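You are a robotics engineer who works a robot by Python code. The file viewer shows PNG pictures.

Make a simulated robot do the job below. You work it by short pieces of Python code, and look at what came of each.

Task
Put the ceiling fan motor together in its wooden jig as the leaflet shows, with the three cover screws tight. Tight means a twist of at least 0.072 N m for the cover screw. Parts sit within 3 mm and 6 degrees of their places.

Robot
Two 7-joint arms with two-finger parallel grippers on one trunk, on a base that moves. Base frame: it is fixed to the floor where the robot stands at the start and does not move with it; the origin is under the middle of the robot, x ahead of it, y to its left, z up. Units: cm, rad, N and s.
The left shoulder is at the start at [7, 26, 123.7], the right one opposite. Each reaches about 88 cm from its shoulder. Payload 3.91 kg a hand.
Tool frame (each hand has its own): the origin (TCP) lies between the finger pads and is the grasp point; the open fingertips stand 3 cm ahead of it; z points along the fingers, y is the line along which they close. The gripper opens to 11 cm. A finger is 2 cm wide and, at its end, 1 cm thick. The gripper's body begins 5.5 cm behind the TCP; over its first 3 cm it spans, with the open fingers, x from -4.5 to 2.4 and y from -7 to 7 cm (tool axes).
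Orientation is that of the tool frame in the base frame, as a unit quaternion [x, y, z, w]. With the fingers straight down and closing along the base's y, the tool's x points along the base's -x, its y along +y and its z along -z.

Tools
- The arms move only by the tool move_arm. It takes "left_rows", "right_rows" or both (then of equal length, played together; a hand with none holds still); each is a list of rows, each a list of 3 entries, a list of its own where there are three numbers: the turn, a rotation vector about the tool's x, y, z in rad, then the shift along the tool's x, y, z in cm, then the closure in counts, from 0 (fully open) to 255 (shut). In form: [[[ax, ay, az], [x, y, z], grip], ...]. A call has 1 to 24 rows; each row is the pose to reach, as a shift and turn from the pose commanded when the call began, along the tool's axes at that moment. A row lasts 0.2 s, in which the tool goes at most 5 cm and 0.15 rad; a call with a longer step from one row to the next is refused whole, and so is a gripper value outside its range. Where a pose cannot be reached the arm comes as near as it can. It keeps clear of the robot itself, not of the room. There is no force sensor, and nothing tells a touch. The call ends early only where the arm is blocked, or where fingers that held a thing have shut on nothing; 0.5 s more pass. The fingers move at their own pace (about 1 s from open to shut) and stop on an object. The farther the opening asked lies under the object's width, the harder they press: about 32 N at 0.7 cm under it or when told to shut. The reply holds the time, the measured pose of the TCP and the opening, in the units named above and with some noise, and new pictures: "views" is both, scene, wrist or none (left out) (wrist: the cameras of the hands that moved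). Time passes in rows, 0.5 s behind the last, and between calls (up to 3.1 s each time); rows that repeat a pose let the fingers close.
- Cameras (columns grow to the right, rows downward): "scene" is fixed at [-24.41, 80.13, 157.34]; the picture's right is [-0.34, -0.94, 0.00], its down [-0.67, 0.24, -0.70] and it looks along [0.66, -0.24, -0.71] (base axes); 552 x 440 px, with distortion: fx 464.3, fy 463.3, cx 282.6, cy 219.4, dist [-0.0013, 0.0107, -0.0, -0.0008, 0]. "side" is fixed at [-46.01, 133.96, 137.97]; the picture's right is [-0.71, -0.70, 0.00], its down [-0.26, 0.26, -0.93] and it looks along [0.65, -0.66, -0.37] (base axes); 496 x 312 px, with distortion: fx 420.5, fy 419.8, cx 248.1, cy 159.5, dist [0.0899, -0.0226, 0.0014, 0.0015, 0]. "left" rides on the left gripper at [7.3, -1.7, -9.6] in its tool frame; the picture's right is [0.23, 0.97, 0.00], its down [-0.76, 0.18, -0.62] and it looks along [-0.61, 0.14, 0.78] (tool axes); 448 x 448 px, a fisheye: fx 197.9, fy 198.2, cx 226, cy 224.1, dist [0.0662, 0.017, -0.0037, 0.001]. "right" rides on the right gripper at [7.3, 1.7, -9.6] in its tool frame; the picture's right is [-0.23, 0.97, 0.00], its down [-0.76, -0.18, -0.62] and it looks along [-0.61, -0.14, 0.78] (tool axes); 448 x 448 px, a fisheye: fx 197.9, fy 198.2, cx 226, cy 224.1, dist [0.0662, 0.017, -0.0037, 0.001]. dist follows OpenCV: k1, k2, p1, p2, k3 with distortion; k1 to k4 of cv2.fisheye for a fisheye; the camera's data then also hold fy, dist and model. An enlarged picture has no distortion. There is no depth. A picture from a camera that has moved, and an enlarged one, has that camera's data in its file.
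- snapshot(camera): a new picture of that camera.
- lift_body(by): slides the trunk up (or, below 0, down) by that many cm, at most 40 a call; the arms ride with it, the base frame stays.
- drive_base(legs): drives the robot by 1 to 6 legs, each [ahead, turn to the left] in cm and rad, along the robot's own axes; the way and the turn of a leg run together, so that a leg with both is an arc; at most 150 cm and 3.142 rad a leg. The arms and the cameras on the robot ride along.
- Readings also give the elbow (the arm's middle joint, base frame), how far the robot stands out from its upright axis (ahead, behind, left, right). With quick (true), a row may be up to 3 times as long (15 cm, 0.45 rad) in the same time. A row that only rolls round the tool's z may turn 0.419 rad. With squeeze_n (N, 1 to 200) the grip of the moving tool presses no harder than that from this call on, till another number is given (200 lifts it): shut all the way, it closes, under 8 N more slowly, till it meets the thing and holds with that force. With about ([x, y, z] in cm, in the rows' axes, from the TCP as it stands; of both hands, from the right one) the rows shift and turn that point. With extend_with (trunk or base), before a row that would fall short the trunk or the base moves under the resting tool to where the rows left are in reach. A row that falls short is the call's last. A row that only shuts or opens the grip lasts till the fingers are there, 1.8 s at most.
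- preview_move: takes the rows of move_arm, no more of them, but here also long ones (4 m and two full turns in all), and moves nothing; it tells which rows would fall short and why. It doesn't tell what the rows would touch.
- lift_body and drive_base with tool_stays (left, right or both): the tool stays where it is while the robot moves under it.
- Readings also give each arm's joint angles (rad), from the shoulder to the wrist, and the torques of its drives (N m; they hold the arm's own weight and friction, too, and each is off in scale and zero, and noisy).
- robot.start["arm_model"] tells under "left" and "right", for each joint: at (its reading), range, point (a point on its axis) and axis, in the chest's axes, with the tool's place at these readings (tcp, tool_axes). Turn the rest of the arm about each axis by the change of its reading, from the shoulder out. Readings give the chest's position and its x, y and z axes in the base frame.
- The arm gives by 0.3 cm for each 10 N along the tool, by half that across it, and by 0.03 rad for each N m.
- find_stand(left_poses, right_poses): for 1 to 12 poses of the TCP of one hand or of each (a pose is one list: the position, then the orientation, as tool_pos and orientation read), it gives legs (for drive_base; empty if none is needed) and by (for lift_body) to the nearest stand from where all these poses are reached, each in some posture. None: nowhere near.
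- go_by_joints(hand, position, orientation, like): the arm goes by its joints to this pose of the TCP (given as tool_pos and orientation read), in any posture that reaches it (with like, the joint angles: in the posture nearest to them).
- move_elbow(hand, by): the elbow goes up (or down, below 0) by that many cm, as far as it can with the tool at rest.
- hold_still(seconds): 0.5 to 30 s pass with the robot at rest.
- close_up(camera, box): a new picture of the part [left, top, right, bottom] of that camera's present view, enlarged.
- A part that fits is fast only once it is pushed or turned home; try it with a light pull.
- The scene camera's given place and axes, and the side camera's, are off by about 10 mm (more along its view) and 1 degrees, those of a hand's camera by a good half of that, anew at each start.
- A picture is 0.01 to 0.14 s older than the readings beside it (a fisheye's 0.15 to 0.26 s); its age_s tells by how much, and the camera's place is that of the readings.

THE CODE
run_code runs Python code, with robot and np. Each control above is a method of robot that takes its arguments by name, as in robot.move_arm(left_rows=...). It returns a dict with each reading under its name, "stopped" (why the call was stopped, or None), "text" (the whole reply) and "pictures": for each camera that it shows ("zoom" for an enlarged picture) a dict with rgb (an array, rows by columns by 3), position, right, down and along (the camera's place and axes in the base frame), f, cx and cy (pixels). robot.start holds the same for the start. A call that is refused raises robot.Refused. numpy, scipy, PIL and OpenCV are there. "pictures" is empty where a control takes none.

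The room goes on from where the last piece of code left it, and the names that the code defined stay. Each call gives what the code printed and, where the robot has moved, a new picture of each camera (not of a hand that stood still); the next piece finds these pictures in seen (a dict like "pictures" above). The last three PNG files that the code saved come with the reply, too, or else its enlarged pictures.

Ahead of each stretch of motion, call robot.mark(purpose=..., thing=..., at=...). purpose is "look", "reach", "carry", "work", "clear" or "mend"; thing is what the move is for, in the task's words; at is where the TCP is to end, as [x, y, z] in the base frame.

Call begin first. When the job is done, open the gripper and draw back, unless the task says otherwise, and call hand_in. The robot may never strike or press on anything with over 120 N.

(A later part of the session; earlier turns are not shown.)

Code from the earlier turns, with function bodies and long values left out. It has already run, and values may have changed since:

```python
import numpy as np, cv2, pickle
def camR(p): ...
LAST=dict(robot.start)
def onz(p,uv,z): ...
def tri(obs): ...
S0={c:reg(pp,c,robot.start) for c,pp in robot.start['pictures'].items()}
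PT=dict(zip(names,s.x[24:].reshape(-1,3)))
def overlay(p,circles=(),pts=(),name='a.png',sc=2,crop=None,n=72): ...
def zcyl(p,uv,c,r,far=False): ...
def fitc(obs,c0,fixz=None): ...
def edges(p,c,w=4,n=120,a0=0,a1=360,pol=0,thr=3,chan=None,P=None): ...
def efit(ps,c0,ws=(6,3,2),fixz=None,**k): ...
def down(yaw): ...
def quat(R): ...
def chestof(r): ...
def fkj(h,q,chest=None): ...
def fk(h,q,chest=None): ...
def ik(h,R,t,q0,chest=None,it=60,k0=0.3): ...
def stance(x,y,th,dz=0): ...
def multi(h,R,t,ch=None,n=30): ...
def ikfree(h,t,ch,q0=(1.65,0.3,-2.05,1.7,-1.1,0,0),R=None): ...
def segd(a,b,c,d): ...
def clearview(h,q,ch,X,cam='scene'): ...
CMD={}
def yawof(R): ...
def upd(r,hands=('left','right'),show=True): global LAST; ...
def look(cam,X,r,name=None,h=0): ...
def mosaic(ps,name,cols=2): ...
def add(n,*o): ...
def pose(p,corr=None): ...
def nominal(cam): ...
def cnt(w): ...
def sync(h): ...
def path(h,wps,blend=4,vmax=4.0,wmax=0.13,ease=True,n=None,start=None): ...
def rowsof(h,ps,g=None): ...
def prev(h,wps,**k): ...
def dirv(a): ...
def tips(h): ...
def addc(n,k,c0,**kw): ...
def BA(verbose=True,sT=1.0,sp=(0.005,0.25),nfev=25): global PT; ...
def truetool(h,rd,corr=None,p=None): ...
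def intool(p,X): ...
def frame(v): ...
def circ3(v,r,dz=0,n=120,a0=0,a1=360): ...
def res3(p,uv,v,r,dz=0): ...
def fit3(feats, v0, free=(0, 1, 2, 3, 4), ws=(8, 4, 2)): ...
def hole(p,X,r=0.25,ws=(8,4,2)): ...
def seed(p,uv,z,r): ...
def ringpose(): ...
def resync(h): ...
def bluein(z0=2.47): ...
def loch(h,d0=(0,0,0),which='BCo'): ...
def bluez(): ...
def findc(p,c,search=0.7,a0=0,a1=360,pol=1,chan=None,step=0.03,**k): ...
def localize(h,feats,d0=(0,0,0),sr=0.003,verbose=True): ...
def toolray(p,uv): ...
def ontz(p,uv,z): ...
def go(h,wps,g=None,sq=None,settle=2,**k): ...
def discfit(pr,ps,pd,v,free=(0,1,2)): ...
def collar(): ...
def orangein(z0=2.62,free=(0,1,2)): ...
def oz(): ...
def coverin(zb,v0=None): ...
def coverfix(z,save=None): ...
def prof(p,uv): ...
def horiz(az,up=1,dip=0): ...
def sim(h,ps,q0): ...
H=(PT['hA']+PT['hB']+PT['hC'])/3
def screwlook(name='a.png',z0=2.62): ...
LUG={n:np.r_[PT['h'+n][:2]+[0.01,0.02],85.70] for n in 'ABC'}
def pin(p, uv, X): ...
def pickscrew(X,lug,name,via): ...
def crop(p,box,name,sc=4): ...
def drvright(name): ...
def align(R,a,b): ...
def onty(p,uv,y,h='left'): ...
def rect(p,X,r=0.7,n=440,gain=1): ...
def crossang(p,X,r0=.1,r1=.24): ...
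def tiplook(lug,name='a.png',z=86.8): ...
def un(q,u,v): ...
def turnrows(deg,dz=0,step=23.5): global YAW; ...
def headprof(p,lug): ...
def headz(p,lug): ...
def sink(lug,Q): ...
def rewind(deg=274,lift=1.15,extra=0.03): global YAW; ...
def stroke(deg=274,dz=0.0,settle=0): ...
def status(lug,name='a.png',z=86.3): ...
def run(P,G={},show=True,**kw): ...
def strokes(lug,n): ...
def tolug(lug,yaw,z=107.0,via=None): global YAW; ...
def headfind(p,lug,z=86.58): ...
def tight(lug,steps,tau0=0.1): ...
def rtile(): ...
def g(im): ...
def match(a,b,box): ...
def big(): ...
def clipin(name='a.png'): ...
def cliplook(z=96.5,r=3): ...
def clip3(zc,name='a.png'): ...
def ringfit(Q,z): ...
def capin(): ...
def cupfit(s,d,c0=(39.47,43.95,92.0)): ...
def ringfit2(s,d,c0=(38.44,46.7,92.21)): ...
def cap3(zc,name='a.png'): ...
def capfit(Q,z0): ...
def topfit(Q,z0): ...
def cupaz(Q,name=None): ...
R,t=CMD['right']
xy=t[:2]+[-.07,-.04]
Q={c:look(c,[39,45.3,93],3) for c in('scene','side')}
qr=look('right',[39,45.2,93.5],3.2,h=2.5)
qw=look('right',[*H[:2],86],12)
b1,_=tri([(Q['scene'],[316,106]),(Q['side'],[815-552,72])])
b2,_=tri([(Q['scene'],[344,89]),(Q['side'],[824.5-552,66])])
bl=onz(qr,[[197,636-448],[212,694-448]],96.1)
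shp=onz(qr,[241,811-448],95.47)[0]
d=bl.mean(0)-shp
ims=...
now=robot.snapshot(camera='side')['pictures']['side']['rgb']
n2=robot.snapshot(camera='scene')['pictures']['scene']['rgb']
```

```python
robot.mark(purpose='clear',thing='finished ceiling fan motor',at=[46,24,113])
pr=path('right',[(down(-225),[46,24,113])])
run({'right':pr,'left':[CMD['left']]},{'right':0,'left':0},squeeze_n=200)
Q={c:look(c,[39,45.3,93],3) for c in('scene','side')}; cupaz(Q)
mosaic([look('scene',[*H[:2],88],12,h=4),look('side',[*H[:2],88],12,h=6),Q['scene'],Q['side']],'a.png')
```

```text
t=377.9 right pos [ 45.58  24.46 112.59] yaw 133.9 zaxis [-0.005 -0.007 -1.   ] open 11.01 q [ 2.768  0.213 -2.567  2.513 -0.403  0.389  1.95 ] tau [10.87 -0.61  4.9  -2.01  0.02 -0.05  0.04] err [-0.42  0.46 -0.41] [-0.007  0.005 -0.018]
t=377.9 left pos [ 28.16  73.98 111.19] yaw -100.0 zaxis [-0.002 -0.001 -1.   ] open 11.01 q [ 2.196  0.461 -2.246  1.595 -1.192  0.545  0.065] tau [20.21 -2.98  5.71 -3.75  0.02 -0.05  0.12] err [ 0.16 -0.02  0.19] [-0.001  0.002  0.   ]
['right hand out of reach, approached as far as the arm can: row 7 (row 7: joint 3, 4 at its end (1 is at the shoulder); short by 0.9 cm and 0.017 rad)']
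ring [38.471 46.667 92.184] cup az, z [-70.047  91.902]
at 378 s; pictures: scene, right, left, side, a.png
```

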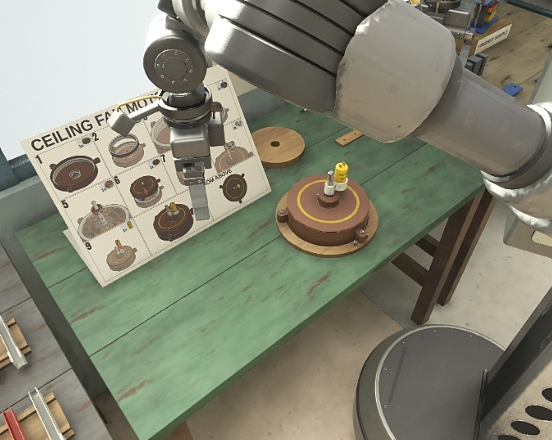

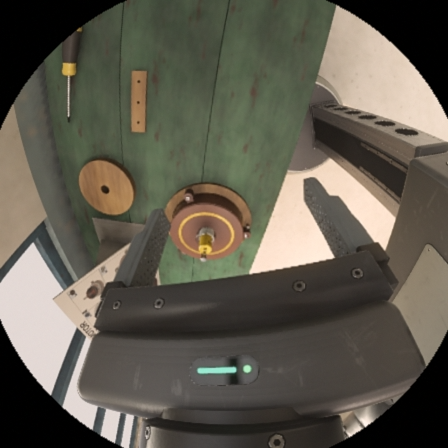

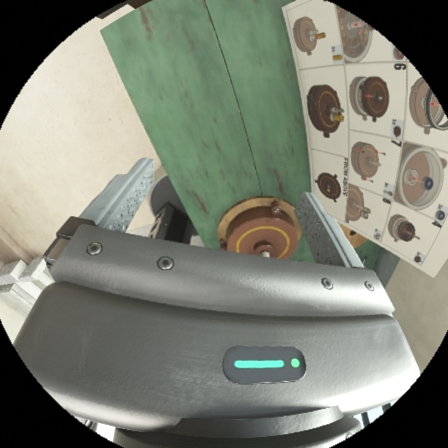

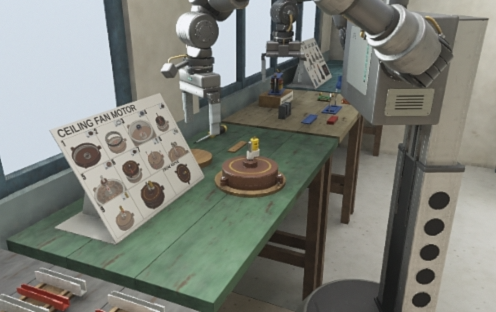

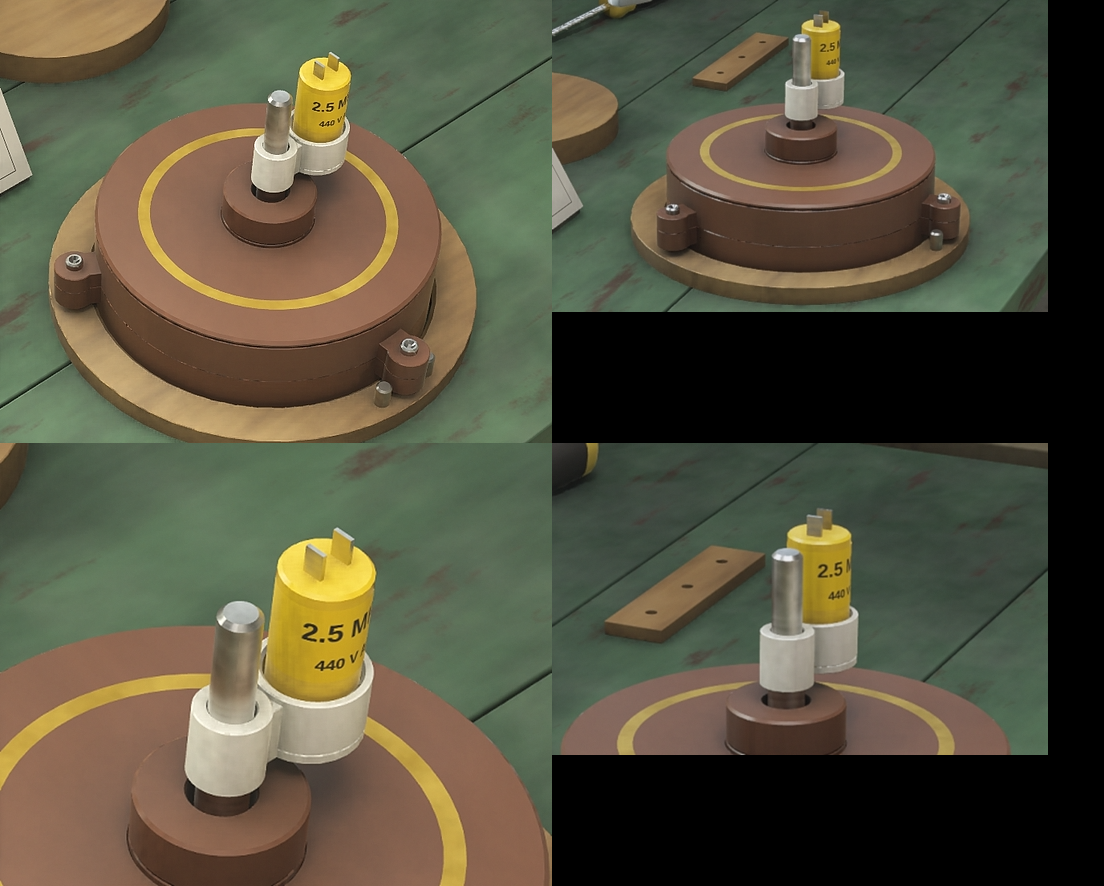

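Request:
hand_in()

```text
Handed in.
```

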